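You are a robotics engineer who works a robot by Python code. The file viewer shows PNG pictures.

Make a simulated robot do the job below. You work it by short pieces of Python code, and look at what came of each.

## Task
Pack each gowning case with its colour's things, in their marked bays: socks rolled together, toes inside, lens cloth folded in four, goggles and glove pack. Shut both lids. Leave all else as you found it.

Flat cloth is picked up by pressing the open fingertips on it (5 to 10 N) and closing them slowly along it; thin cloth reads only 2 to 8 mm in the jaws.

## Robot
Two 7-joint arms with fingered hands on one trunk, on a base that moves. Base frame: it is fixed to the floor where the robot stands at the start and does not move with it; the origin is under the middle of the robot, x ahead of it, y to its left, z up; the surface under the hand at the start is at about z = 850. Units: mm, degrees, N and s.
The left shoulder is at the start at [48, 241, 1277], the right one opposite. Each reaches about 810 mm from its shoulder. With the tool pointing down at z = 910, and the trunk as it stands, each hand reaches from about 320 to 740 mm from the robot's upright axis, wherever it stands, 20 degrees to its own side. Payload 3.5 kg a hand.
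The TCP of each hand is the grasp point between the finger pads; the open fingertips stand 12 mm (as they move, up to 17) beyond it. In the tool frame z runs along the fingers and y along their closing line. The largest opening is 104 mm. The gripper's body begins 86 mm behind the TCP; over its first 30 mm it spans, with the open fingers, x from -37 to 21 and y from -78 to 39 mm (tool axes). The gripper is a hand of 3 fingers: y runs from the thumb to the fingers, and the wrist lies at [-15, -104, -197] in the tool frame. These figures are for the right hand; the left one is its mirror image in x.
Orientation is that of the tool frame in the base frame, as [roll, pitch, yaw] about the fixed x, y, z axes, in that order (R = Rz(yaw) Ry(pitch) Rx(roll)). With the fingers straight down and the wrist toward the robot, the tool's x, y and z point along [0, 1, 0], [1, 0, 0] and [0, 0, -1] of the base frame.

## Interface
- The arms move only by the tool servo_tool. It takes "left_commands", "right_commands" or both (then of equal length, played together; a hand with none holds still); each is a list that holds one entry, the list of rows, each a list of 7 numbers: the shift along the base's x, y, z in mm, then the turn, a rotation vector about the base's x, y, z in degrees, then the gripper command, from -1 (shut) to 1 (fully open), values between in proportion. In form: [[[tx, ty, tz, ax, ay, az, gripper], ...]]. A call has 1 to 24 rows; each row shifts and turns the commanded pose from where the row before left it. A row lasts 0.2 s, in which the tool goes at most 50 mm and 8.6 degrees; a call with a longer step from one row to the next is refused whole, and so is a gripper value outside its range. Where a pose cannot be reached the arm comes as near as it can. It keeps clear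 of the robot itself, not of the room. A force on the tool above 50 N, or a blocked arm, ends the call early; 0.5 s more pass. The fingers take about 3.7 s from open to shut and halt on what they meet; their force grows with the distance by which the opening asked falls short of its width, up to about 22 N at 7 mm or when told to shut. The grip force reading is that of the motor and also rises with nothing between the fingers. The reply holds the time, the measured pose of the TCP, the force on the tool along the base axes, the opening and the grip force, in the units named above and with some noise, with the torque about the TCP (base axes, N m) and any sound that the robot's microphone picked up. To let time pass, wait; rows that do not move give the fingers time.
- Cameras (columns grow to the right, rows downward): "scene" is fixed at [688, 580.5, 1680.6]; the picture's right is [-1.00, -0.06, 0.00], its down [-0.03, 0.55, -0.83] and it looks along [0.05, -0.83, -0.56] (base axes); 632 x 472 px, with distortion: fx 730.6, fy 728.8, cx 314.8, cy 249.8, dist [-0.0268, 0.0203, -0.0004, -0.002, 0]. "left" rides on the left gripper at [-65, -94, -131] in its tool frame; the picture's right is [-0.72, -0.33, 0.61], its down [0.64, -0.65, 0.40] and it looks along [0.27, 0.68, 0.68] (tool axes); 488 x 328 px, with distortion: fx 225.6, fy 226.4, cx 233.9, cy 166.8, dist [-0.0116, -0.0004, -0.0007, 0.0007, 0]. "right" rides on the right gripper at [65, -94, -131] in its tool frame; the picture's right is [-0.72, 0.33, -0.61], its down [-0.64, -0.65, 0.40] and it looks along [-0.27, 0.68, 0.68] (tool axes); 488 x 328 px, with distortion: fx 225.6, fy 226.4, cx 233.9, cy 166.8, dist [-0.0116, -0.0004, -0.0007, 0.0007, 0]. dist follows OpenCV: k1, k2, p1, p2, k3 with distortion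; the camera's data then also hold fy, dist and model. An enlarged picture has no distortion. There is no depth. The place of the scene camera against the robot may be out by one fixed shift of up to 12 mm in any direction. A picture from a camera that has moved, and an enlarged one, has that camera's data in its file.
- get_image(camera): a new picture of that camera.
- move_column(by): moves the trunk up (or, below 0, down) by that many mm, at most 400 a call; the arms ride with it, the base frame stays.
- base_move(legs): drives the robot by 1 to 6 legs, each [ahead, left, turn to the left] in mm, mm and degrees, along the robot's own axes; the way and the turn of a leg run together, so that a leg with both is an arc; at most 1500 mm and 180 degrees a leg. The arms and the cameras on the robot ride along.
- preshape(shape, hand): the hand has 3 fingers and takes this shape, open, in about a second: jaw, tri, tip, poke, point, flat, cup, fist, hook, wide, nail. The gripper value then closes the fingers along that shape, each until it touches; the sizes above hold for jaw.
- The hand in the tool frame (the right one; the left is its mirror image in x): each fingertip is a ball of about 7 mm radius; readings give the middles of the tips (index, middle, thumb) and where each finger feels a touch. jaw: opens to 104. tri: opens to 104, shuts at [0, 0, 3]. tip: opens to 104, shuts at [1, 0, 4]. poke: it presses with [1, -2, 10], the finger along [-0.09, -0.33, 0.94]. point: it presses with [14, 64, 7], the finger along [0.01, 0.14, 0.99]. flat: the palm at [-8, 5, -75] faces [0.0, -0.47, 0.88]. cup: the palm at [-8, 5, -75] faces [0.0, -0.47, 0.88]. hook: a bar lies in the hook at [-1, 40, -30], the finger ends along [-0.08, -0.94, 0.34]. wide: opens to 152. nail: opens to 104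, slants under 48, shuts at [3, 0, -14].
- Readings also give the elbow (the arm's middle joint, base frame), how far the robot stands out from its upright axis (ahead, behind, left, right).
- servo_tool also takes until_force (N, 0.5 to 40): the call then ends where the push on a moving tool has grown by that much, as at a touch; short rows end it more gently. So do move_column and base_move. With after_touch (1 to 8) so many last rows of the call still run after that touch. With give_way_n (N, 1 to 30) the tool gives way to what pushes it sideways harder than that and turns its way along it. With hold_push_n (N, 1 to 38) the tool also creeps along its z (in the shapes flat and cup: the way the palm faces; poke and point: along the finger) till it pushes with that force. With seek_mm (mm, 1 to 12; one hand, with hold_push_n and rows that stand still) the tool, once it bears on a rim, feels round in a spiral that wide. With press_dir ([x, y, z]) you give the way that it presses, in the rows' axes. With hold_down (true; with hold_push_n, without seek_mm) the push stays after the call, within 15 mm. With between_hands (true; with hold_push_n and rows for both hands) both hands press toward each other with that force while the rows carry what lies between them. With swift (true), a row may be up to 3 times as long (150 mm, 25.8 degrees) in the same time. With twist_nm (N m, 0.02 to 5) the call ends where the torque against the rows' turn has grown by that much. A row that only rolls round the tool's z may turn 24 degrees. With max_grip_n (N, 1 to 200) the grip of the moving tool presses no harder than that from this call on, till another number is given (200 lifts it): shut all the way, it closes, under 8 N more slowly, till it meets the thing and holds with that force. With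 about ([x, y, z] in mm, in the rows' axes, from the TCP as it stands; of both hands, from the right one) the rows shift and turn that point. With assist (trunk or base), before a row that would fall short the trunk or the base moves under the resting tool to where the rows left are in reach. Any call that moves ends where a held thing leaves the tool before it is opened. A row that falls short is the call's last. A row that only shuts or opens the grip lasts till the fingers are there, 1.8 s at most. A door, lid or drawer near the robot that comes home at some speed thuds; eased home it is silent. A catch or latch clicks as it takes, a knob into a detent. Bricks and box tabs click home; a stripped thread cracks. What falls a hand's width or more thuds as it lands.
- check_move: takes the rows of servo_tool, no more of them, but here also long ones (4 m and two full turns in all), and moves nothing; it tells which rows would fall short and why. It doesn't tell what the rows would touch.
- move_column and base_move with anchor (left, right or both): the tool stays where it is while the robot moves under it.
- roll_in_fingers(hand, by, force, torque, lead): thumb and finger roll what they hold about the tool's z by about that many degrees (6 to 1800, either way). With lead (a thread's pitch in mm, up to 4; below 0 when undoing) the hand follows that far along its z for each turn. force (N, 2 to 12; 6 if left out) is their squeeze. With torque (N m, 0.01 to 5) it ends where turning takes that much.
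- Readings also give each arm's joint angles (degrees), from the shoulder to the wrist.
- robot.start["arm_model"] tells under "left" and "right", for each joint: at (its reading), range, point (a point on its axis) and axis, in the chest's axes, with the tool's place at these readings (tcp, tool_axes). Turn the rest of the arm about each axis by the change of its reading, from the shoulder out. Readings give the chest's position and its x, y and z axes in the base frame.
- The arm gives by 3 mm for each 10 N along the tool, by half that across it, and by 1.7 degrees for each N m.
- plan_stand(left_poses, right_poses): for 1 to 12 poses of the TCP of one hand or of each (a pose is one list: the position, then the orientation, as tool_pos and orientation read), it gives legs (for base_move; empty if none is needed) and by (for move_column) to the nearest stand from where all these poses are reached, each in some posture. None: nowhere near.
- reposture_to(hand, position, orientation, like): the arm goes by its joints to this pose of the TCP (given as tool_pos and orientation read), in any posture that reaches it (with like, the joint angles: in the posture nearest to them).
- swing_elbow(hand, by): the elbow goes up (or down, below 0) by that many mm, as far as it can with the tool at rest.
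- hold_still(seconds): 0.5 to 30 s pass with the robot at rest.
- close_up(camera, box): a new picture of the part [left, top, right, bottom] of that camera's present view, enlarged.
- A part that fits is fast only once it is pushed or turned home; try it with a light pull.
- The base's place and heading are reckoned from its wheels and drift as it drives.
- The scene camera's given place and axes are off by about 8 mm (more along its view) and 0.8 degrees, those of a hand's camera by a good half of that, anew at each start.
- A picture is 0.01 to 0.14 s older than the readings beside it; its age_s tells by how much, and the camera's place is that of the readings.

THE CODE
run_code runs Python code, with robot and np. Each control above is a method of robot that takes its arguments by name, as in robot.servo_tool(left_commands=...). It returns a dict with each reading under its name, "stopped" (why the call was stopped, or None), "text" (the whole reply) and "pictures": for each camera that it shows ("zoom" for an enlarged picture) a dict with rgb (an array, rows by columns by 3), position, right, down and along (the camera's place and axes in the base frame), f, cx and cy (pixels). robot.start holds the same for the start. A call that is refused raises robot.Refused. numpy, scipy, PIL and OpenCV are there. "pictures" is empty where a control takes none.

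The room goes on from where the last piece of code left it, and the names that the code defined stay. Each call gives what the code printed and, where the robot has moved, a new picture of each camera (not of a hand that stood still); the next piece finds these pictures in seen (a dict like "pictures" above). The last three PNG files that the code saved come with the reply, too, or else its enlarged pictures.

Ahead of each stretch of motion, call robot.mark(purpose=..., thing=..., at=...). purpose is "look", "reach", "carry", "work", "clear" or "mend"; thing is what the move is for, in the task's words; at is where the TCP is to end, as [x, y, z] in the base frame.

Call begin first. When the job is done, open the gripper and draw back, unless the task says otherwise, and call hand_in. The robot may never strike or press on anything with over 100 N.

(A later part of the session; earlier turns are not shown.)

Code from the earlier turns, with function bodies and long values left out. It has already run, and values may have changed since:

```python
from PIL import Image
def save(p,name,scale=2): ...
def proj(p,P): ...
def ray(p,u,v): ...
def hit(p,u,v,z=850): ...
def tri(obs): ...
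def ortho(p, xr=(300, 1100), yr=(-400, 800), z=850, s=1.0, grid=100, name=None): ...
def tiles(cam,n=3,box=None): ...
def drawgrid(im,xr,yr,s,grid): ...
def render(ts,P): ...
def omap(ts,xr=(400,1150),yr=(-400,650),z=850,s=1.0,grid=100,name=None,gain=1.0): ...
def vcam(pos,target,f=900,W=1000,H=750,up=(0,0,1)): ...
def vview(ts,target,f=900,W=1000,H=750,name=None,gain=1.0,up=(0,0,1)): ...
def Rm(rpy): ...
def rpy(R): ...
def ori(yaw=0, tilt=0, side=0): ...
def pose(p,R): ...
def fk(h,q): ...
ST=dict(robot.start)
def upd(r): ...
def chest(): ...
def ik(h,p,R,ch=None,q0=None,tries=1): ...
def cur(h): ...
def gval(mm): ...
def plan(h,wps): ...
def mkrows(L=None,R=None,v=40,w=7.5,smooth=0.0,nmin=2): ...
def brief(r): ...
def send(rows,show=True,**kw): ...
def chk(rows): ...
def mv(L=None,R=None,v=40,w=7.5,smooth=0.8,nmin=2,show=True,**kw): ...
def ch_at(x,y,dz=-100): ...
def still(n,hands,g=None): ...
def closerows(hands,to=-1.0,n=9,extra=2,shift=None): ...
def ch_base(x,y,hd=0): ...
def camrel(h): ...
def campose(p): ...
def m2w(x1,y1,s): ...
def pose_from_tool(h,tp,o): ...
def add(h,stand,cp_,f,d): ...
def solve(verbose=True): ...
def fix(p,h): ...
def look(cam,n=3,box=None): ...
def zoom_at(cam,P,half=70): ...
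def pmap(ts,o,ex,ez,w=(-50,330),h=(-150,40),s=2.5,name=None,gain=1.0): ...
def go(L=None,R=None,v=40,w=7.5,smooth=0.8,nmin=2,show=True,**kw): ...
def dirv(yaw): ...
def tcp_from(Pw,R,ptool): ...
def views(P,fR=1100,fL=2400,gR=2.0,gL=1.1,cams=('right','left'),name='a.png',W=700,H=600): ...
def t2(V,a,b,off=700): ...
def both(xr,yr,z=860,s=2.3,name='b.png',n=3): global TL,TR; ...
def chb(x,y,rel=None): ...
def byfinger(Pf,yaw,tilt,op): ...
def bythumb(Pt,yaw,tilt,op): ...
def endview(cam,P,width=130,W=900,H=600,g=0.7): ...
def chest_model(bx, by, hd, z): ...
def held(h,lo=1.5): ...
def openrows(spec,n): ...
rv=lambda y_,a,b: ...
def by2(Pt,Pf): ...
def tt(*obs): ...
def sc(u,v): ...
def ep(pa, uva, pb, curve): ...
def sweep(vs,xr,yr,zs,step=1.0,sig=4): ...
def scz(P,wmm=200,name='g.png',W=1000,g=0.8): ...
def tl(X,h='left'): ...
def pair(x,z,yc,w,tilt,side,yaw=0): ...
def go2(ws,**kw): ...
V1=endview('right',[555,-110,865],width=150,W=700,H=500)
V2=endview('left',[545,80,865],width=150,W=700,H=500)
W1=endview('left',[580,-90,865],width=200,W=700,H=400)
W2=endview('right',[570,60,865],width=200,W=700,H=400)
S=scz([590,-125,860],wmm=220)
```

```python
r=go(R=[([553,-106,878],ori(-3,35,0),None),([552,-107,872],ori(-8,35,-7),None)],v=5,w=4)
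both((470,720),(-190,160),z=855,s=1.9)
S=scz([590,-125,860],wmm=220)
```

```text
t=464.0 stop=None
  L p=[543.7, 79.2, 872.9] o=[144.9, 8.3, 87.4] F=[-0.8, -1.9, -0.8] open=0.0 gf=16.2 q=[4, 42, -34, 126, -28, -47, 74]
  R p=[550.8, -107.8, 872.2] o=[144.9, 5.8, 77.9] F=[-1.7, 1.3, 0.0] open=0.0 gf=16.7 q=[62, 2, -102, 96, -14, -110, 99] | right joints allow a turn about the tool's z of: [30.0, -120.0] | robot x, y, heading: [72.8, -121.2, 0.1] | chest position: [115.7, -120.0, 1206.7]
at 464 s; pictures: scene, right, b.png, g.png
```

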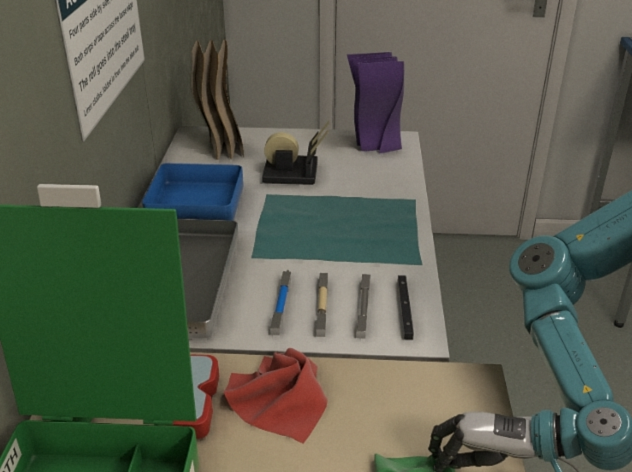

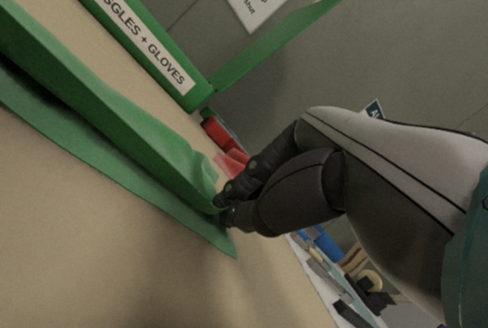

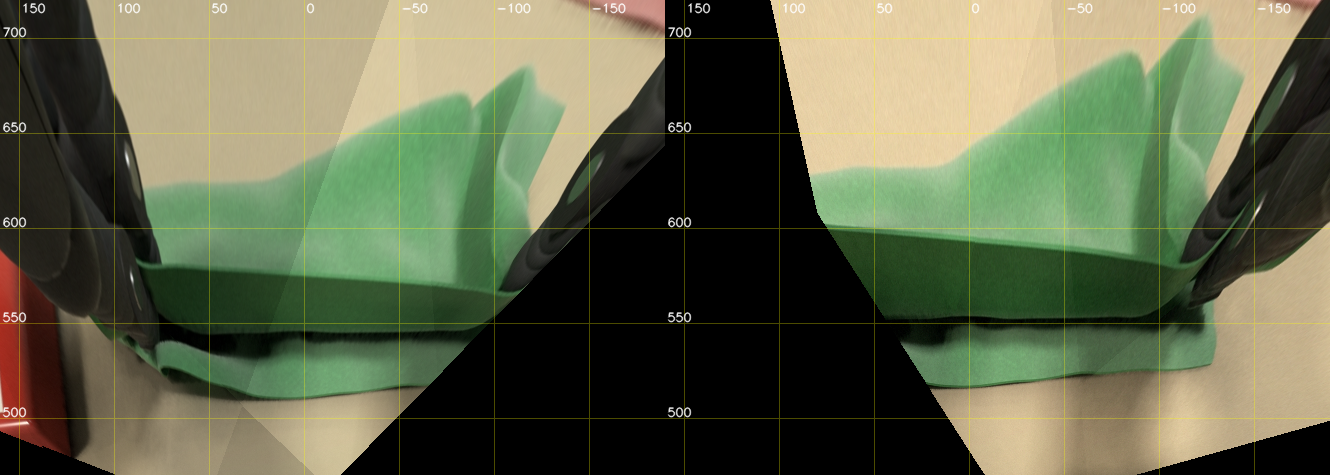

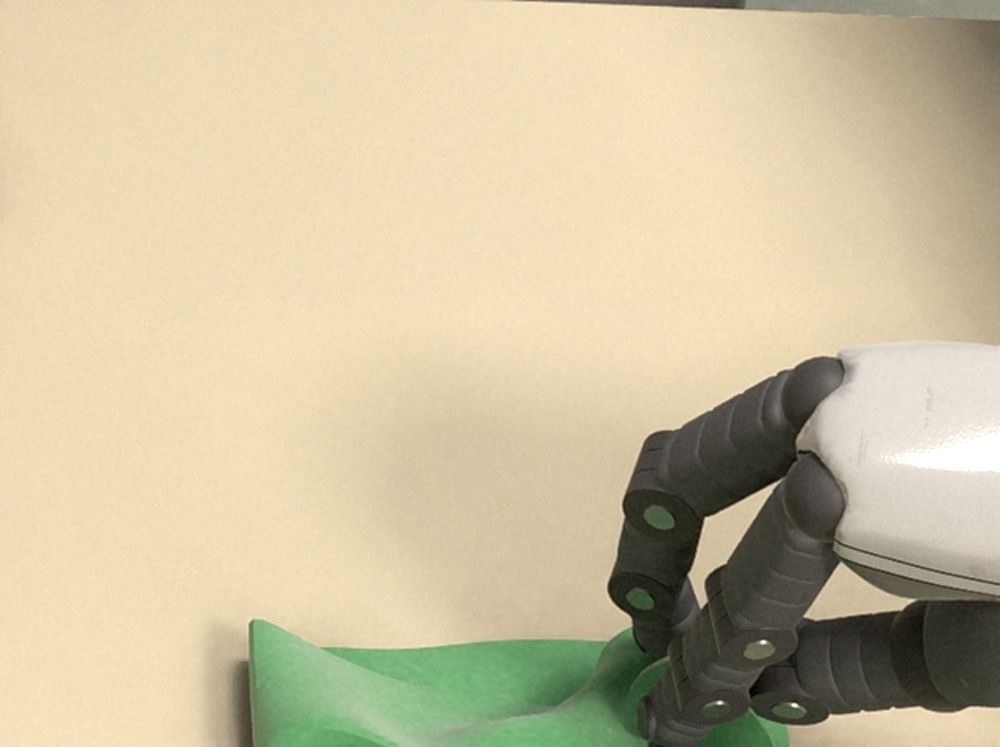

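```python
for x,z,t in [(405,1050,-20),(405,1000,-20),(405,1000,-30),(405,960,-20),(405,960,-30),(420,1050,-10),(430,1000,-10),(450,1080,-10)]:
    L_,R_=pair(x,z,-40,184,t,4)
    a=ik('left',np.array(L_[0],float),L_[1],q0=[60,45,-40,130,60,-95,60]); b=ik('right',np.array(R_[0],float),R_[1],q0=[90,29,-68,119,56,-89,90])
    print(x,z,t,round(a[0],1),a[1].round(),a[2].round(),round(b[0],1),b[1].round(),b[2].round())
p=robot.get_image(camera='scene')['pictures']['scene']
print([hit(p,u,v,850).round() for u,v in [(503,365),(515,420),(525,470)]])
```

```text
405 1050 -20 0.0 [  76.   48.  -50.  141.   82. -112.   85.] [ 347.  328. 1142.] 0.0 [  93.   17.  -72.  125.   78. -107.  105.] [ 431. -423. 1192.]
405 1000 -20 4.7 [  63.   46.  -48.  141.   70. -112.   80.] [ 331.  324. 1094.] 0.0 [  87.   18.  -77.  127.   70. -105.  105.] [ 427. -428. 1156.]
405 1000 -30 0.0 [  65.   46.  -49.  134.   78. -112.   79.] [ 337.  321. 1099.] 0.0 [  85.   19.  -75.  120.   78. -103.   99.] [ 425. -431. 1151.]
405 960 -20 4.3 [  56.   48.  -50.  141.   61. -108.   77.] [ 312.  329. 1072.] 0.0 [  82.   19.  -81.  127.   62. -102.  104.] [ 420. -432. 1129.]
405 960 -30 0.0 [  56.   45.  -48.  134.   69. -111.   75.] [ 319.  319. 1067.] 0.0 [  81.   20.  -78.  120.   72. -100.   98.] [ 418. -435. 1127.]
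420 1050 -10 15.1 [  75.   47.  -50.  141.   74. -112.   82.] [ 350.  324. 1139.] 0.0 [  94.   17.  -75.  130.   69. -109.  107.] [ 432. -420. 1194.]
430 1000 -10 13.6 [  66.   48.  -53.  141.   61. -107.   78.] [ 331.  330. 1105.] 0.0 [  87.   18.  -80.  129.   59. -106.  105.] [ 427. -427. 1157.]
450 1080 -10 0.0 [  79.   46.  -48.  138.   74. -112.   79.] [ 355.  323. 1153.] 0.0 [  97.   17.  -72.  123.   72. -108.  100.] [ 431. -425. 1212.]
[array([ 429., -335.,  850.]), array([ 429., -212.,  850.]), array([ 431., -117.,  850.])]
at 464 s; pictures: none, as the robot has not moved
```

```python
robot.mark(purpose='mend',thing='green lens cloth',at=[402,-202,1095])
r=go2([(548,930,-28,184,22,3),(520,1020,-65,184,2,3),(465,1085,-98,184,-13,3),(402,1098,-110,184,-22,3)],v=22,w=6)
S=scz([410,-110,950],wmm=330)
v1=endview('right',[410,-110,930],width=330,W=700,H=600); v2=endview('left',[410,-110,930],width=330,W=700,H=600)
Image.fromarray(np.hstack([v1['rgb'],v2['rgb']])).save('e.png')
```

```text
t=467.9 stop=None
  L p=[401.9, -17.6, 1097.9] o=[-158.4, 2.7, 91.1] F=[1.6, -0.8, -0.3] open=0.0 gf=16.3 q=[95, 33, -61, 131, 91, -111, 97]
  R p=[402.7, -202.2, 1097.8] o=[-158.2, -2.9, 88.7] F=[0.3, -0.8, 1.0] open=0.0 gf=16.1 q=[108, 32, -75, 129, 94, -99, 98] | left joints allow a turn about the tool's z of: [240.0, -130.0] | right joints allow a turn about the tool's z of: [120.0, -240.0] | robot x, y, heading: [72.8, -121.2, 0.1] | chest position: [115.9, -120.0, 1206.7]
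at 469 s; pictures: scene, right, left, g.png, e.png
```

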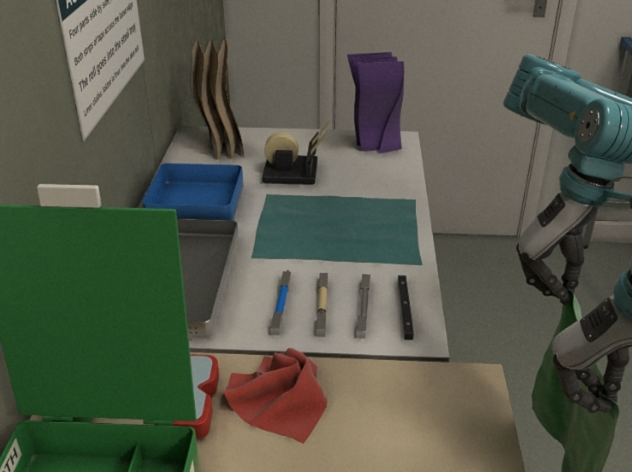

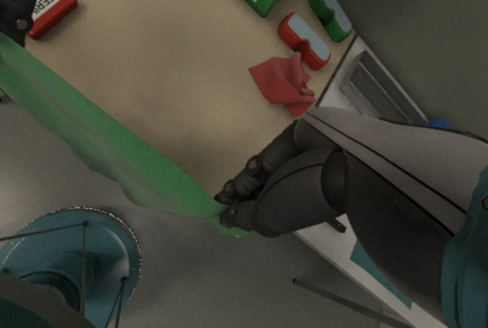

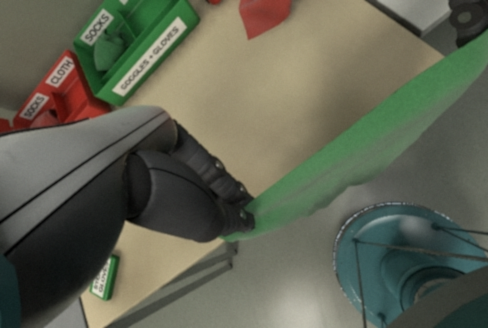

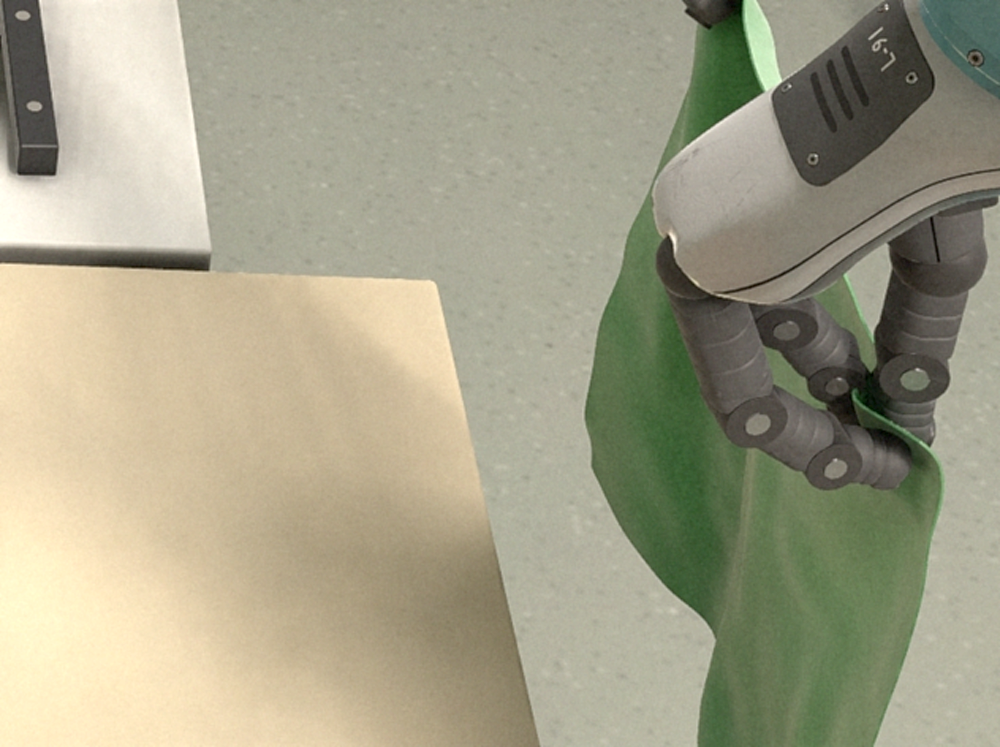

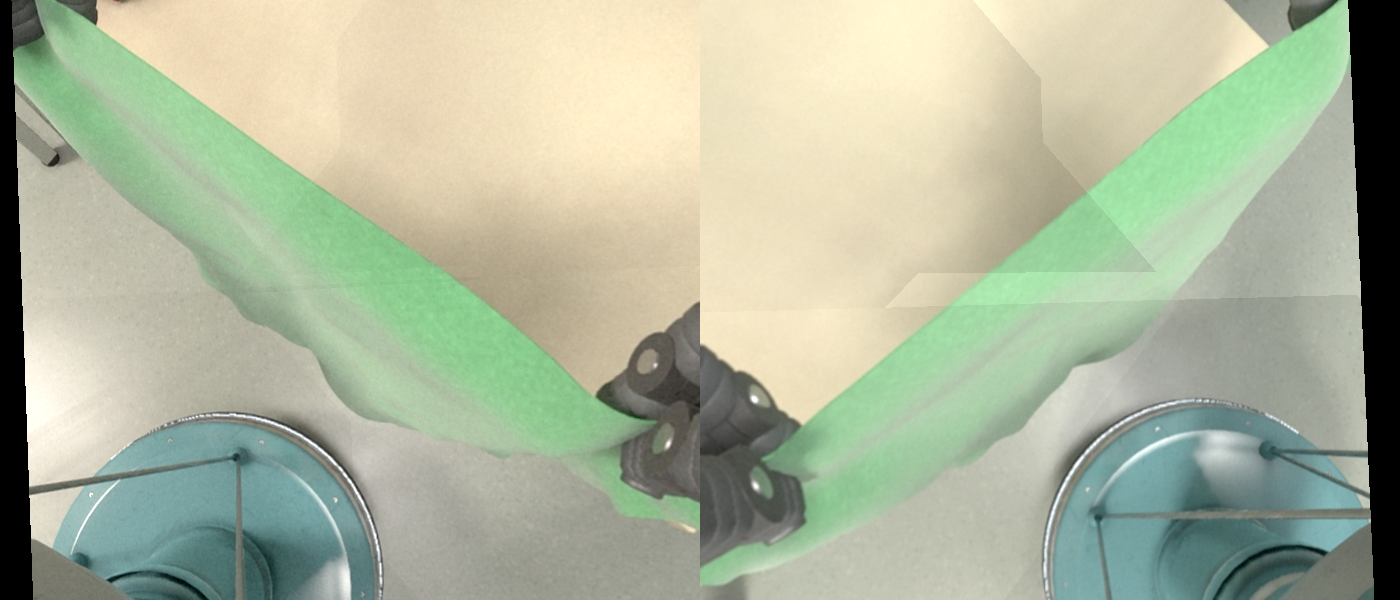

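```python
robot.mark(purpose='work',thing='green lens cloth',at=[695,-202,905])
r=go2([(402,1025,-110,184,-22,3),(440,985,-110,185,-20,3),(540,925,-110,185,-16,3),(640,900,-110,185,-14,3),(692,900,-110,185,-10,3)],v=18,w=6)
r=go2([(675,925,-110,185,-3,3),(630,945,-110,185,6,3),(560,940,-110,185,16,3),(520,915,-110,185,26,3)],v=16,w=6)
both((430,700),(-270,60),z=853,s=2.0)
S=scz([560,-170,860],wmm=330)
```

```text
t=474.4 stop=None
  L p=[692.8, -17.4, 900.1] o=[-169.6, 2.8, 90.4] F=[0.6, -0.7, -0.3] open=0.0 gf=15.8 q=[83, 20, -85, 68, 58, -66, 54]
  R p=[692.5, -201.9, 900.1] o=[-170.1, -2.9, 89.7] F=[0.2, 0.8, -0.1] open=0.0 gf=15.7 q=[87, 17, -91, 67, 61, -64, 57] | left joints allow a turn about the tool's z of: [70.0, -60.0] | right joints allow a turn about the tool's z of: [60.0, -70.0] | robot x, y, heading: [72.8, -121.2, 0.1] | chest position: [115.5, -119.9, 1207.5]
t=477.8 stop=None
  L p=[520.0, -17.5, 915.2] o=[154.1, 2.6, 88.4] F=[-0.1, -1.2, -1.0] open=0.0 gf=16.6 q=[72, 38, -102, 133, -6, -93, 101]
  R p=[519.2, -202.6, 915.5] o=[154.3, -3.0, 91.1] F=[-1.4, 1.0, -0.1] open=0.0 gf=15.8 q=[78, 31, -109, 131, -2, -96, 108] | left joints allow a turn about the tool's z of: [100.0, -30.0] | right joints allow a turn about the tool's z of: [20.0, -100.0] | robot x, y, heading: [72.8, -121.2, 0.1] | chest position: [115.6, -119.9, 1207.2]
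at 478 s; pictures: scene, right, left, b.png, g.png
```

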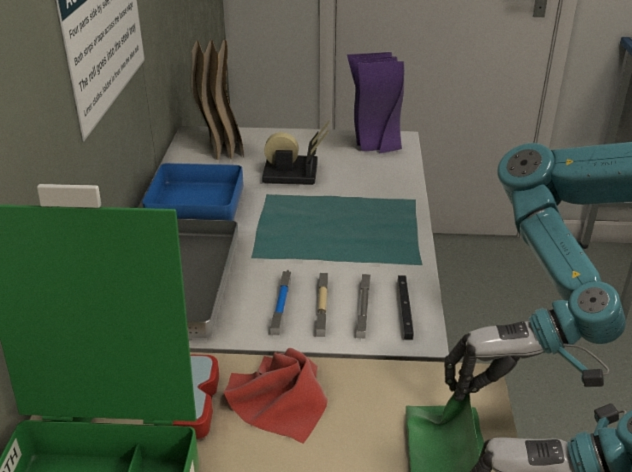

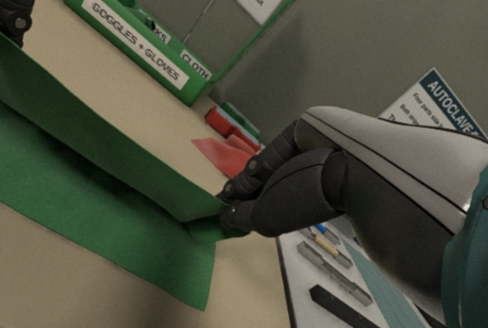

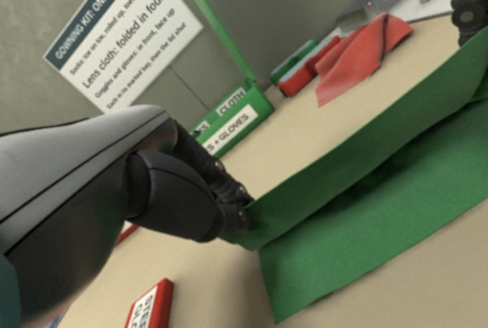

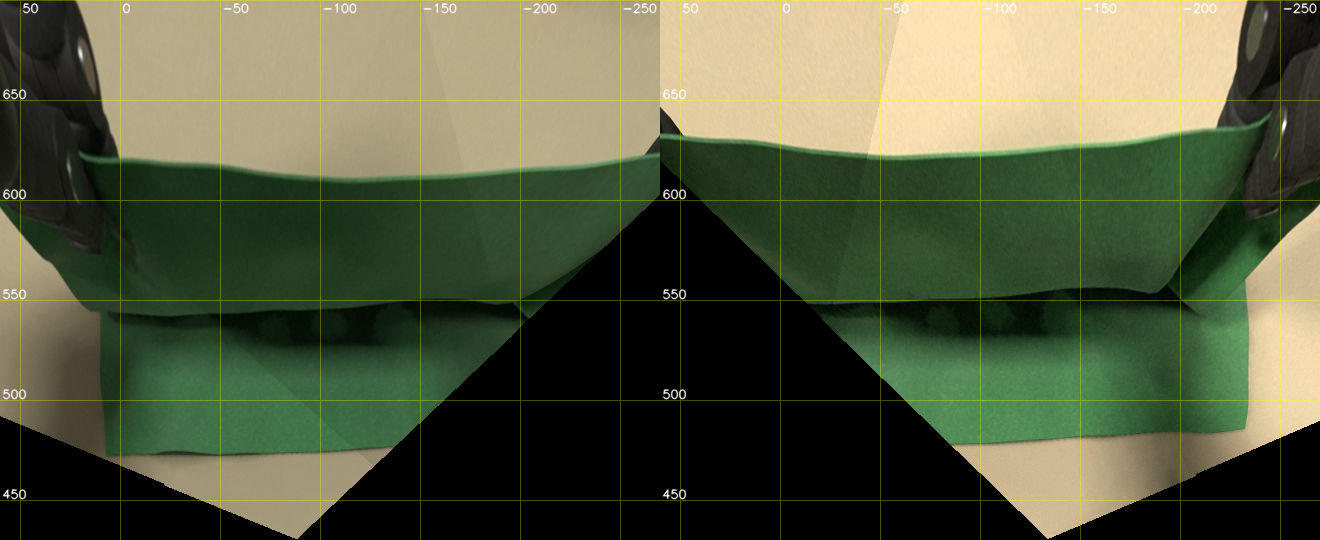

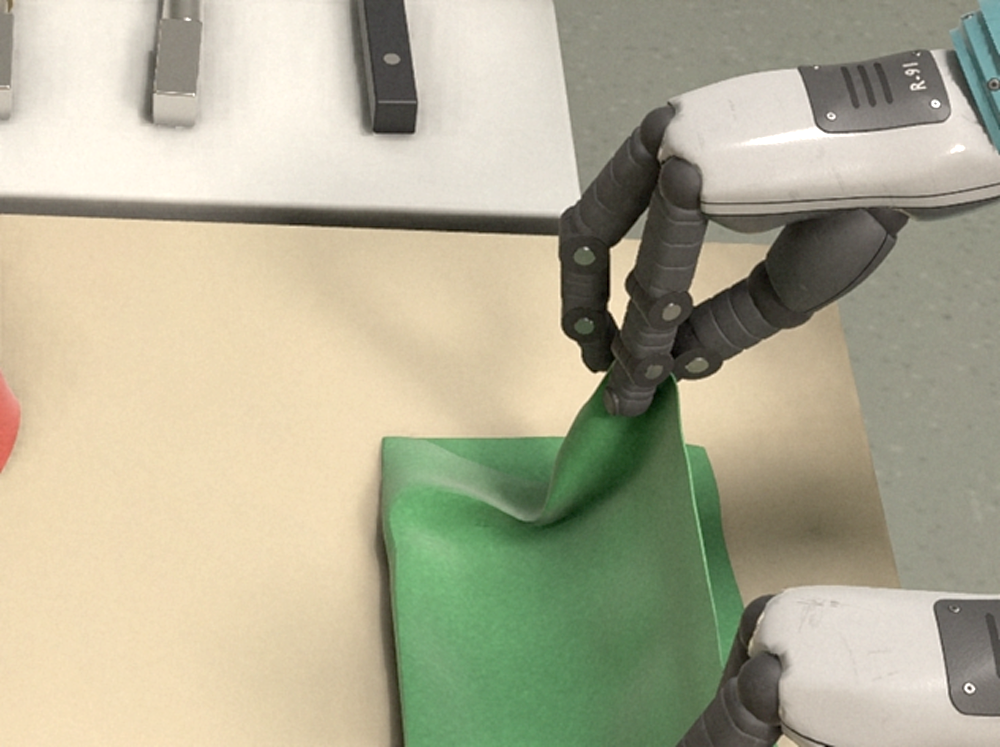

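```python
r=go(L=[([502,-20,890],ori(2,32,-3),None),([495,-20,870],ori(3,35,-3),None)],R=[([511,-205,890],ori(1,32,2),None),([506,-205,870],ori(1,35,0),None)],v=8,w=5)
both((430,660),(-270,60),z=855,s=2.0)
S=scz([540,-190,860],wmm=220)
V1=endview('right',[505,-210,865],width=150,W=700,H=450); V2=endview('left',[495,-15,865],width=150,W=700,H=450)
Image.fromarray(np.hstack([V2['rgb'],V1['rgb']])).save('e.png')
```

```text
t=480.1 stop=None
  L p=[494.6, -20.3, 869.9] o=[144.8, 2.4, 91.5] F=[-0.3, -0.9, -0.9] open=0.0 gf=15.8 q=[62, 32, -112, 127, -28, -102, 107]
  R p=[506.0, -205.0, 869.4] o=[144.7, 0.2, 91.2] F=[-2.9, 1.9, -0.5] open=0.0 gf=16.2 q=[71, 27, -119, 124, -21, -102, 111] | left joints allow a turn about the tool's z of: [110.0, -80.0] | right joints allow a turn about the tool's z of: [80.0, -110.0] | robot x, y, heading: [72.8, -121.3, 0.1] | chest position: [115.6, -120.0, 1207.4]
at 481 s; pictures: scene, right, left, b.png, g.png, e.png
```

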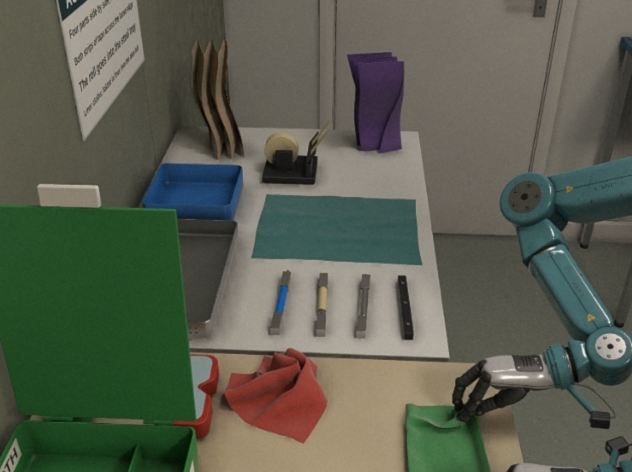

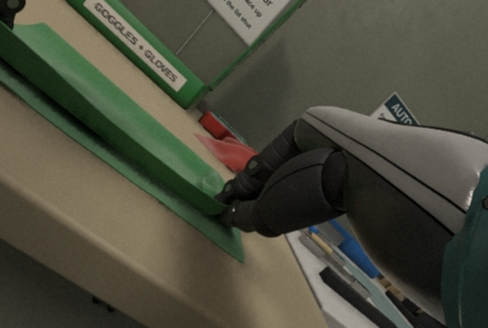

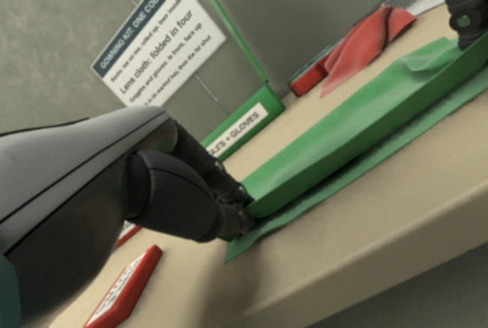

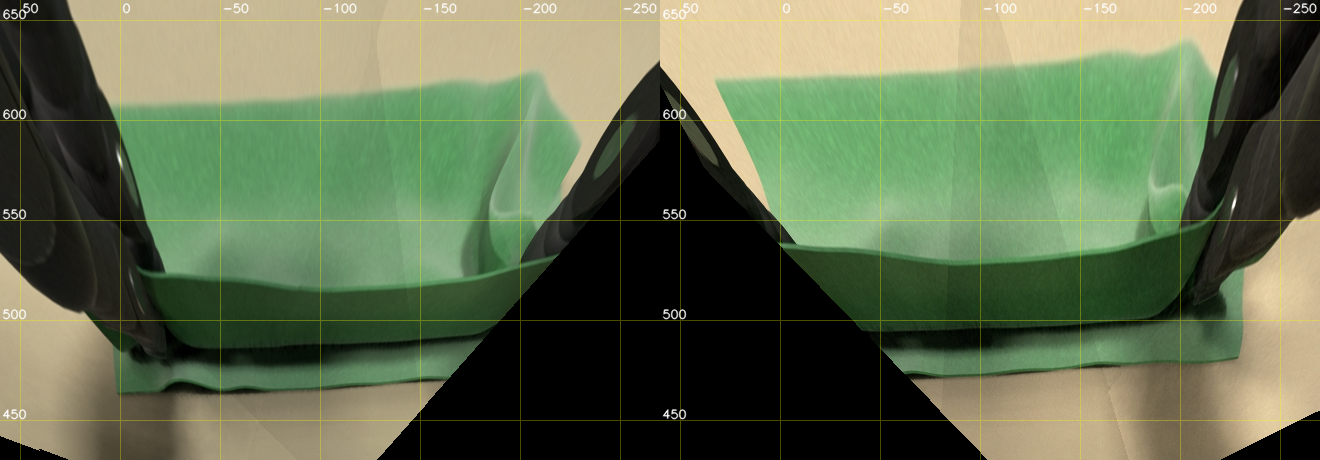

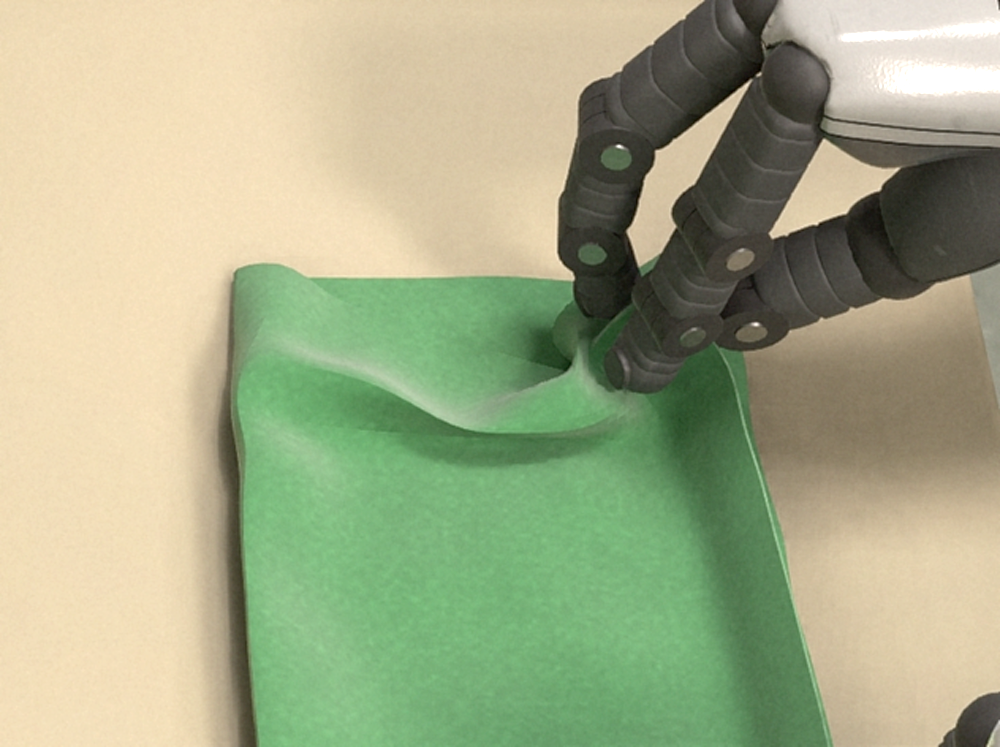

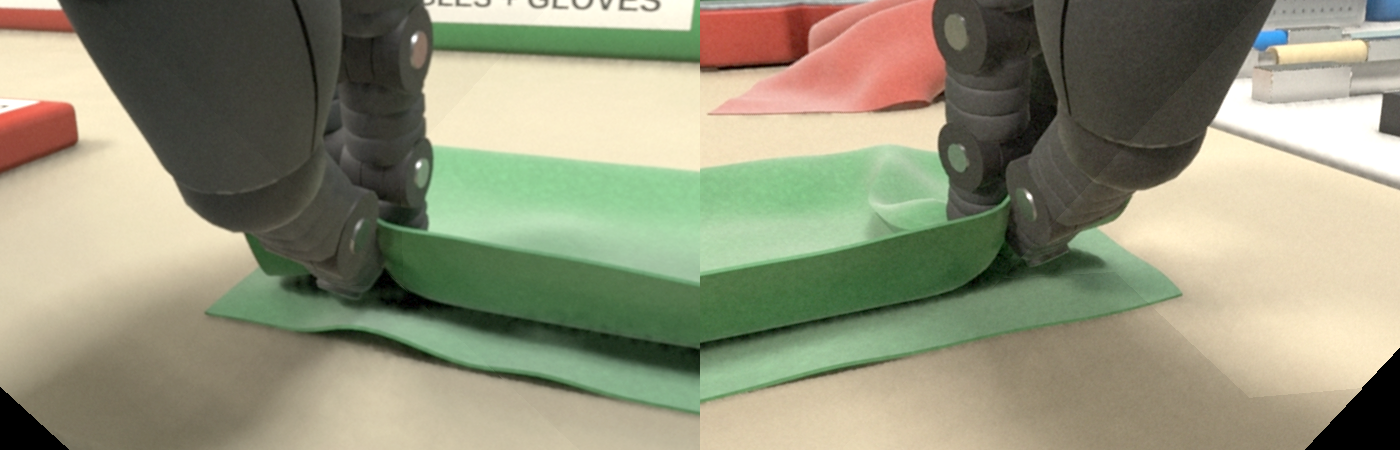

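```python
robot.mark(purpose='clear',thing='green lens cloth',at=[500,-215,930])
def rel(p,yaw,dy):
    d=dirv(yaw); n=np.array([0,dy,0.]); P=np.array([p[0],p[1],0.])
    return [bythumb(P-16*d+n*0.3+[0,0,865],yaw,22,9),bythumb(P-38*d+n+[0,0,866],yaw,6,22),bythumb(P-42*d+n+[0,0,890],yaw,4,28)]
wl=rel([494.6,-20.3],2,2); wr=rel([506,-205],1,-4)
r=go(L=wl,R=wr,v=6,w=5)
both((430,660),(-270,60),z=855,s=2.0)
S=scz([540,-190,860],wmm=220)
```

```text
t=483.2 stop=None
  L p=[473.3, -18.8, 894.4] o=[175.8, 0.2, 91.9] F=[0.0, -0.4, -0.8] open=26.2 gf=0.0 q=[70, 35, -92, 133, 21, -98, 96]
  R p=[484.5, -209.1, 894.6] o=[176.2, 0.1, 91.0] F=[-0.4, 0.2, -0.4] open=28.3 gf=0.1 q=[80, 33, -100, 130, 26, -91, 100] | left joints allow a turn about the tool's z of: [80.0, -70.0] | right joints allow a turn about the tool's z of: [70.0, -70.0] | robot x, y, heading: [72.8, -121.2, 0.1] | chest position: [115.5, -120.0, 1207.3]
at 483 s; pictures: scene, right, left, b.png, g.png
```

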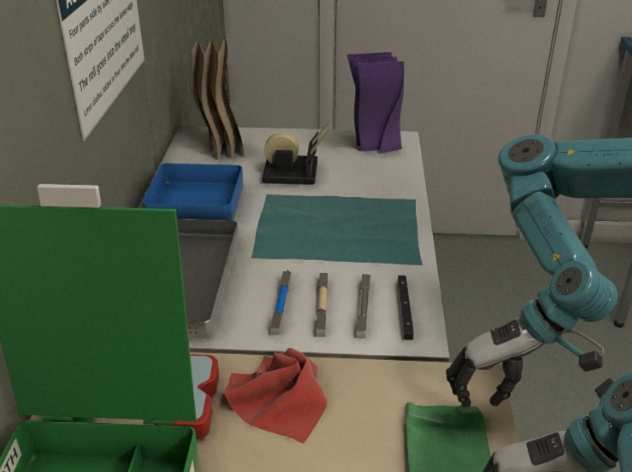

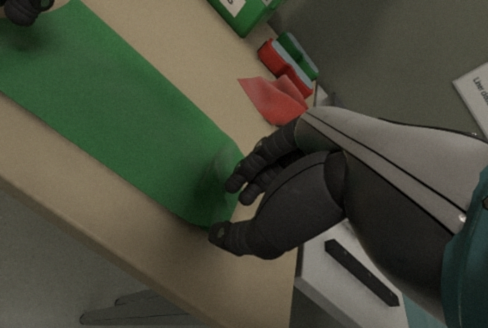

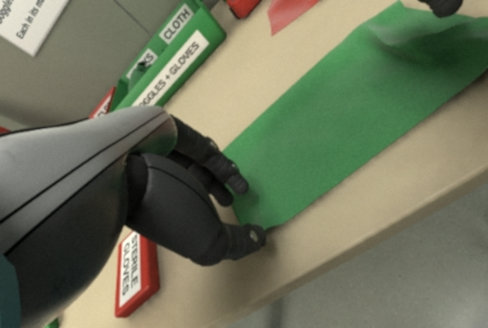

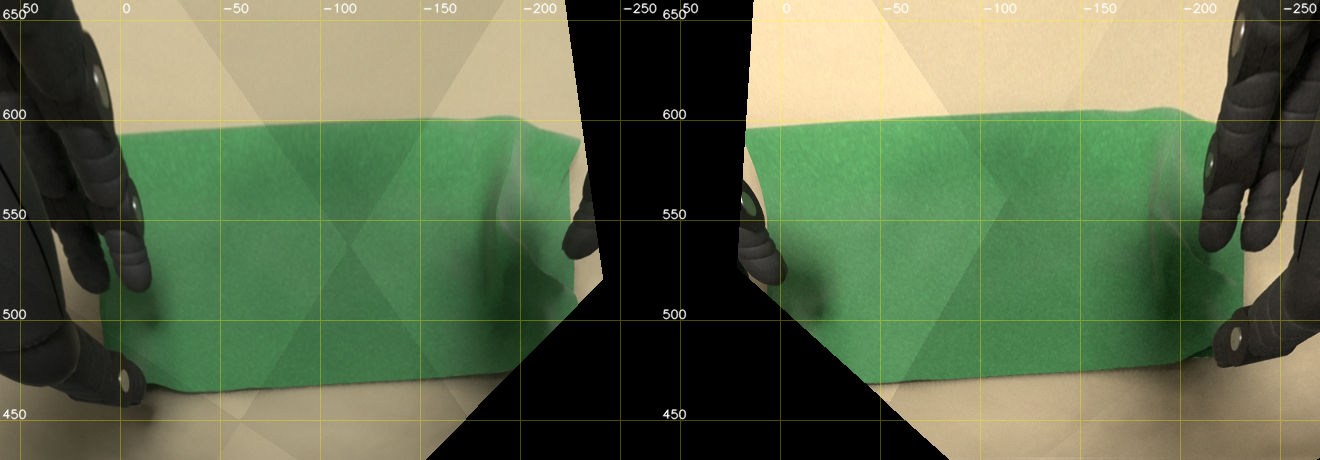

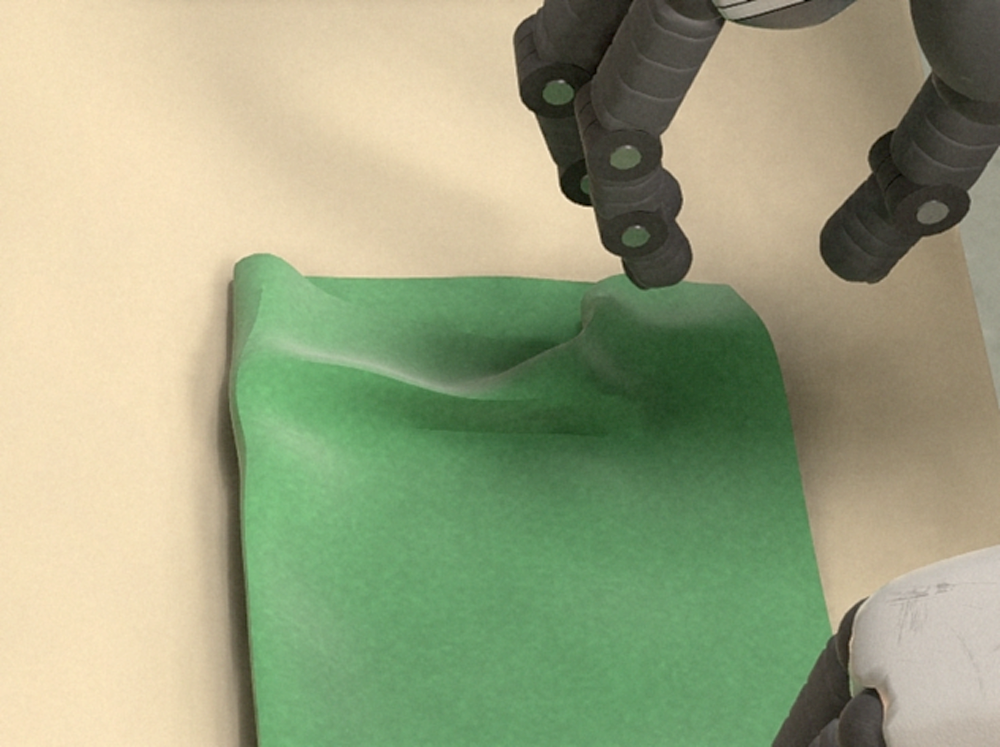

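```python
robot.mark(purpose='work',thing='green lens cloth',at=[540,-194,864])
r=go(L=[([485,30,950],ori(-15,2),34),([500,95,985],ori(-42,0),44)],R=[([520,-190,915],ori(45,2),18),([540,-162,885],ori(93,0),10)],v=16,w=8)
r=go(R=[([540,-162,868],ori(93,0),10)],v=8,show=False)
r=send(still(3,['right']),hold_push_n=3,max_grip_n=12)
r=send(openrows({'right':(72,-31*dirv(93),[0,0,0])},10),hold_push_n=3)
S=scz([540,-190,860],wmm=220)
v2=endview('left',[540,-190,860],width=200,W=800,H=500); Image.fromarray(v2['rgb']).save('e.png')
```

```text
t=486.3 stop=None
  L p=[500.2, 95.1, 985.8] o=[179.8, -0.3, 48.0] F=[0.4, -1.1, -0.6] open=41.9 gf=0.0 q=[87, 71, -83, 129, 73, -54, 19]
  R p=[540.5, -161.9, 885.5] o=[179.9, 0.0, -176.7] F=[0.0, -0.5, 0.2] open=11.4 gf=0.0 q=[91, 29, -104, 89, 112, -43, -47] | left joints allow a turn about the tool's z of: [200.0, -130.0] | right joints allow a turn about the tool's z of: [20.0, -130.0] | robot x, y, heading: [72.8, -121.3, 0.1] | chest position: [115.7, -120.1, 1206.7]
t=488.3 stop=None
  L p=[500.2, 95.2, 985.4] o=[179.9, -0.2, 48.1] F=[0.4, -0.8, -1.2] open=41.9 gf=0.1 q=[87, 71, -83, 129, 73, -54, 19]
  R p=[540.2, -162.2, 864.7] o=[179.9, 0.0, -177.3] F=[-0.2, 0.6, 0.3] open=11.5 gf=0.0 q=[89, 28, -105, 87, 111, -41, -48] | left_mean force: [0.35, -1.06, -0.92] | right_mean force: [0.28, 0.33, 0.51] | right joints allow a turn about the tool's z of: [10.0, -130.0] | robot x, y, heading: [72.8, -121.2, 0.1] | chest position: [115.8, -120.0, 1206.7]
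t=491.0 stop=None
  L p=[499.9, 95.4, 985.5] o=[179.8, -0.2, 48.2] F=[0.6, -1.1, -1.2] open=41.9 gf=0.0 q=[87, 71, -83, 129, 73, -54, 19]
  R p=[542.3, -191.9, 862.3] o=[179.8, 0.1, -177.3] F=[-0.4, 0.9, 5.1] open=74.8 gf=1.2 q=[87, 33, -103, 88, 112, -43, -52] | right joints allow a turn about the tool's z of: [20.0, -130.0] | robot x, y, heading: [72.8, -121.2, 0.1] | chest position: [115.4, -119.8, 1206.8]
at 491 s; pictures: scene, right, left, g.png, e.png
```

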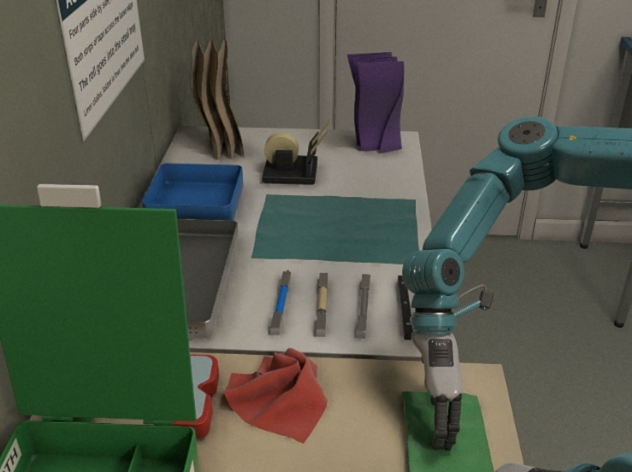

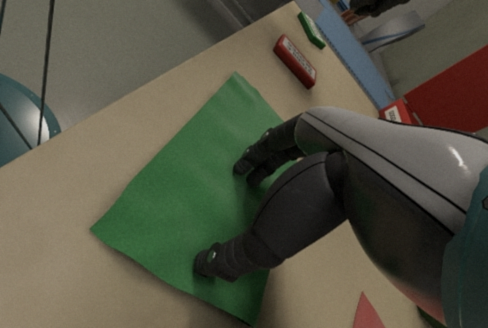

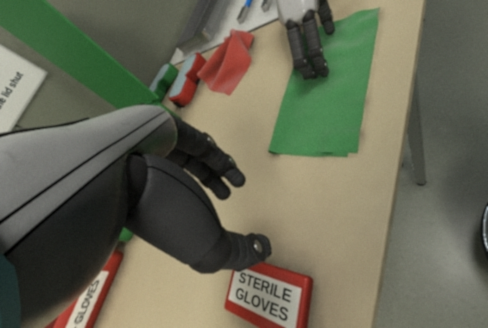

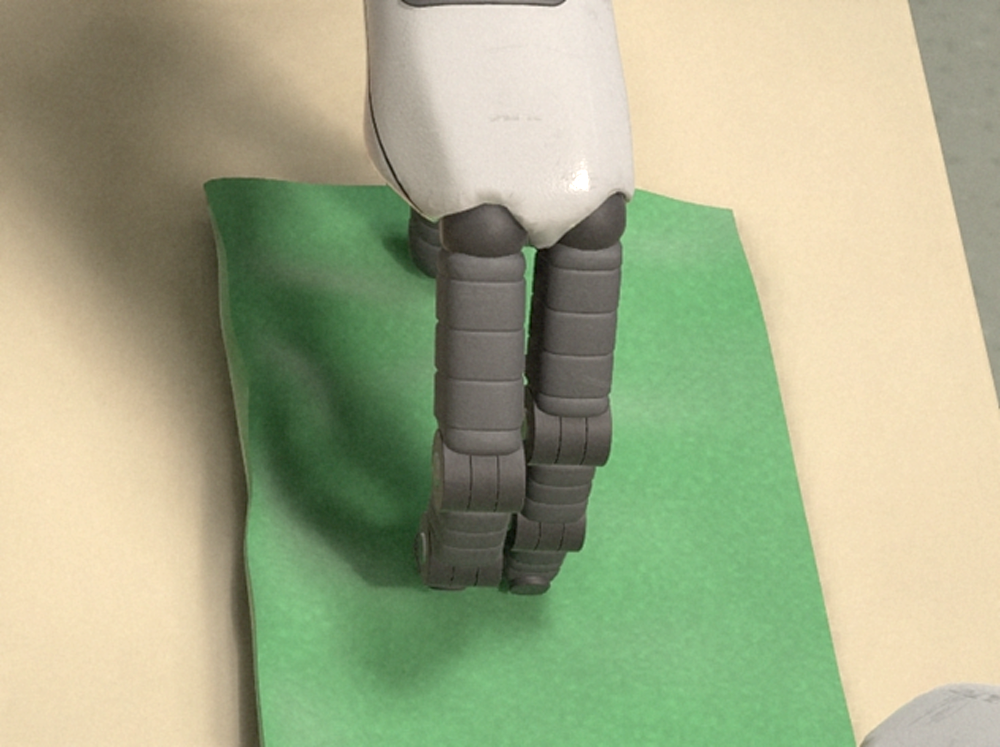

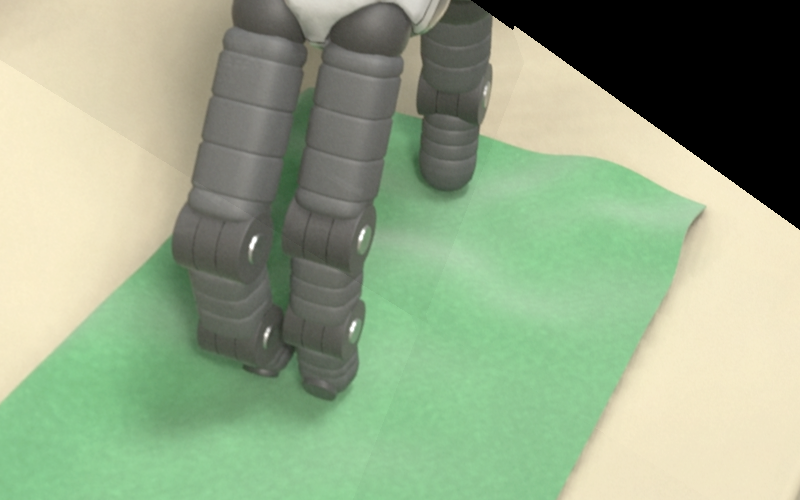

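```python
robot.mark(purpose='reach',thing='green lens cloth',at=[540,-135,865])
r=go(R=[([542,-190,880],ori(93,0),66),([540,-145,900],ori(93,0),48)],v=14)
both((440,650),(-300,30),z=855,s=2.1)
```

```text
t=492.9 stop=None
  L p=[500.2, 95.1, 985.5] o=[179.9, -0.2, 48.1] F=[0.1, -1.2, -0.9] open=41.9 gf=0.1 q=[87, 71, -83, 129, 73, -54, 19]
  R p=[540.1, -145.9, 898.0] o=[-179.7, 0.0, -177.3] F=[0.6, -0.2, 0.3] open=48.6 gf=0.1 q=[91, 27, -102, 89, 109, -44, -42] | right joints allow a turn about the tool's z of: [20.0, -130.0] | robot x, y, heading: [72.8, -121.2, 0.1] | chest position: [115.7, -120.1, 1206.7]
at 493 s; pictures: scene, right, b.png
```

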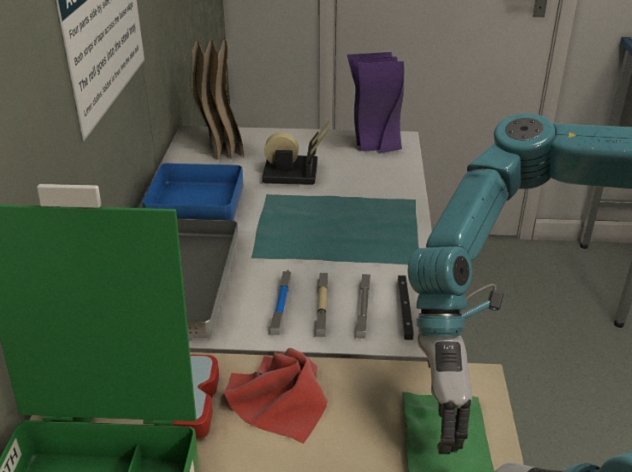

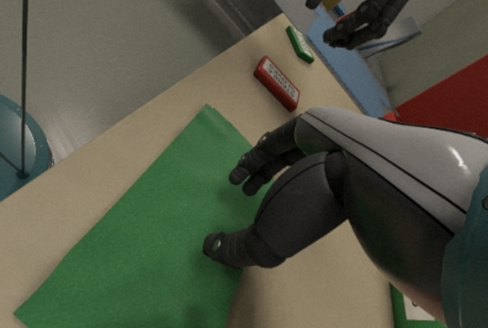

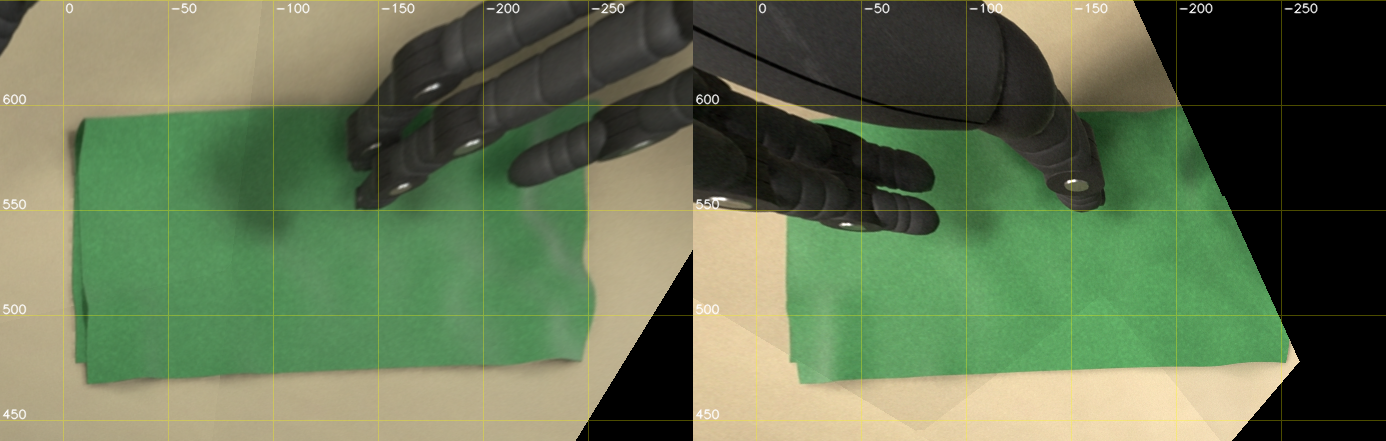

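```python
r=go(R=[([536,-132,880],ori(92.7,0),48),([536,-132,866],ori(92.7,0),48)],v=10,show=False)
r=send(still(4,['right']),hold_push_n=6)
robot.mark(purpose='work',thing='green lens cloth',at=[536,-132,1000])
r=send(closerows(['right'],n=11,extra=3),hold_push_n=6,max_grip_n=14)
print(ST['right_fingertips'])
V=views([536,-132,870],name='a.png')
```

```text
t=495.6 stop=None
  L p=[499.8, 95.2, 985.5] o=[179.8, -0.2, 48.2] F=[0.6, -1.5, -0.6] open=41.9 gf=0.0 q=[87, 71, -83, 129, 73, -54, 19]
  R p=[536.3, -131.3, 862.5] o=[-180.0, 0.2, -177.3] F=[0.3, -0.2, 6.3] open=47.5 gf=0.1 q=[88, 24, -104, 86, 108, -40, -43] | left_mean force: [0.42, -1.31, -0.8] | right_mean force: [-0.34, -0.27, 3.51] | right joints allow a turn about the tool's z of: [10.0, -90.0] | robot x, y, heading: [72.8, -121.2, 0.1] | chest position: [115.1, -120.0, 1207.4]
t=499.5 stop=None
  L p=[499.9, 95.2, 985.6] o=[179.8, -0.3, 48.1] F=[0.4, -1.1, -0.6] open=41.9 gf=0.0 q=[87, 71, -83, 129, 73, -54, 19]
  R p=[536.7, -131.2, 861.5] o=[179.9, 0.1, -177.3] F=[-1.2, 1.3, 6.5] open=10.0 gf=14.2 q=[87, 24, -104, 86, 108, -40, -43] | left_mean force: [0.4, -1.17, -0.76] | right_mean force: [-0.44, 0.95, 5.92] | right joints allow a turn about the tool's z of: [10.0, -90.0] | robot x, y, heading: [72.8, -121.2, 0.1] | chest position: [115.2, -120.0, 1207.3]
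[[5.6, 9.5, 3.2], [-10.7, 9.0, 2.0], [0.9, -6.6, 1.5]]
at 500 s; pictures: scene, right, a.png
```

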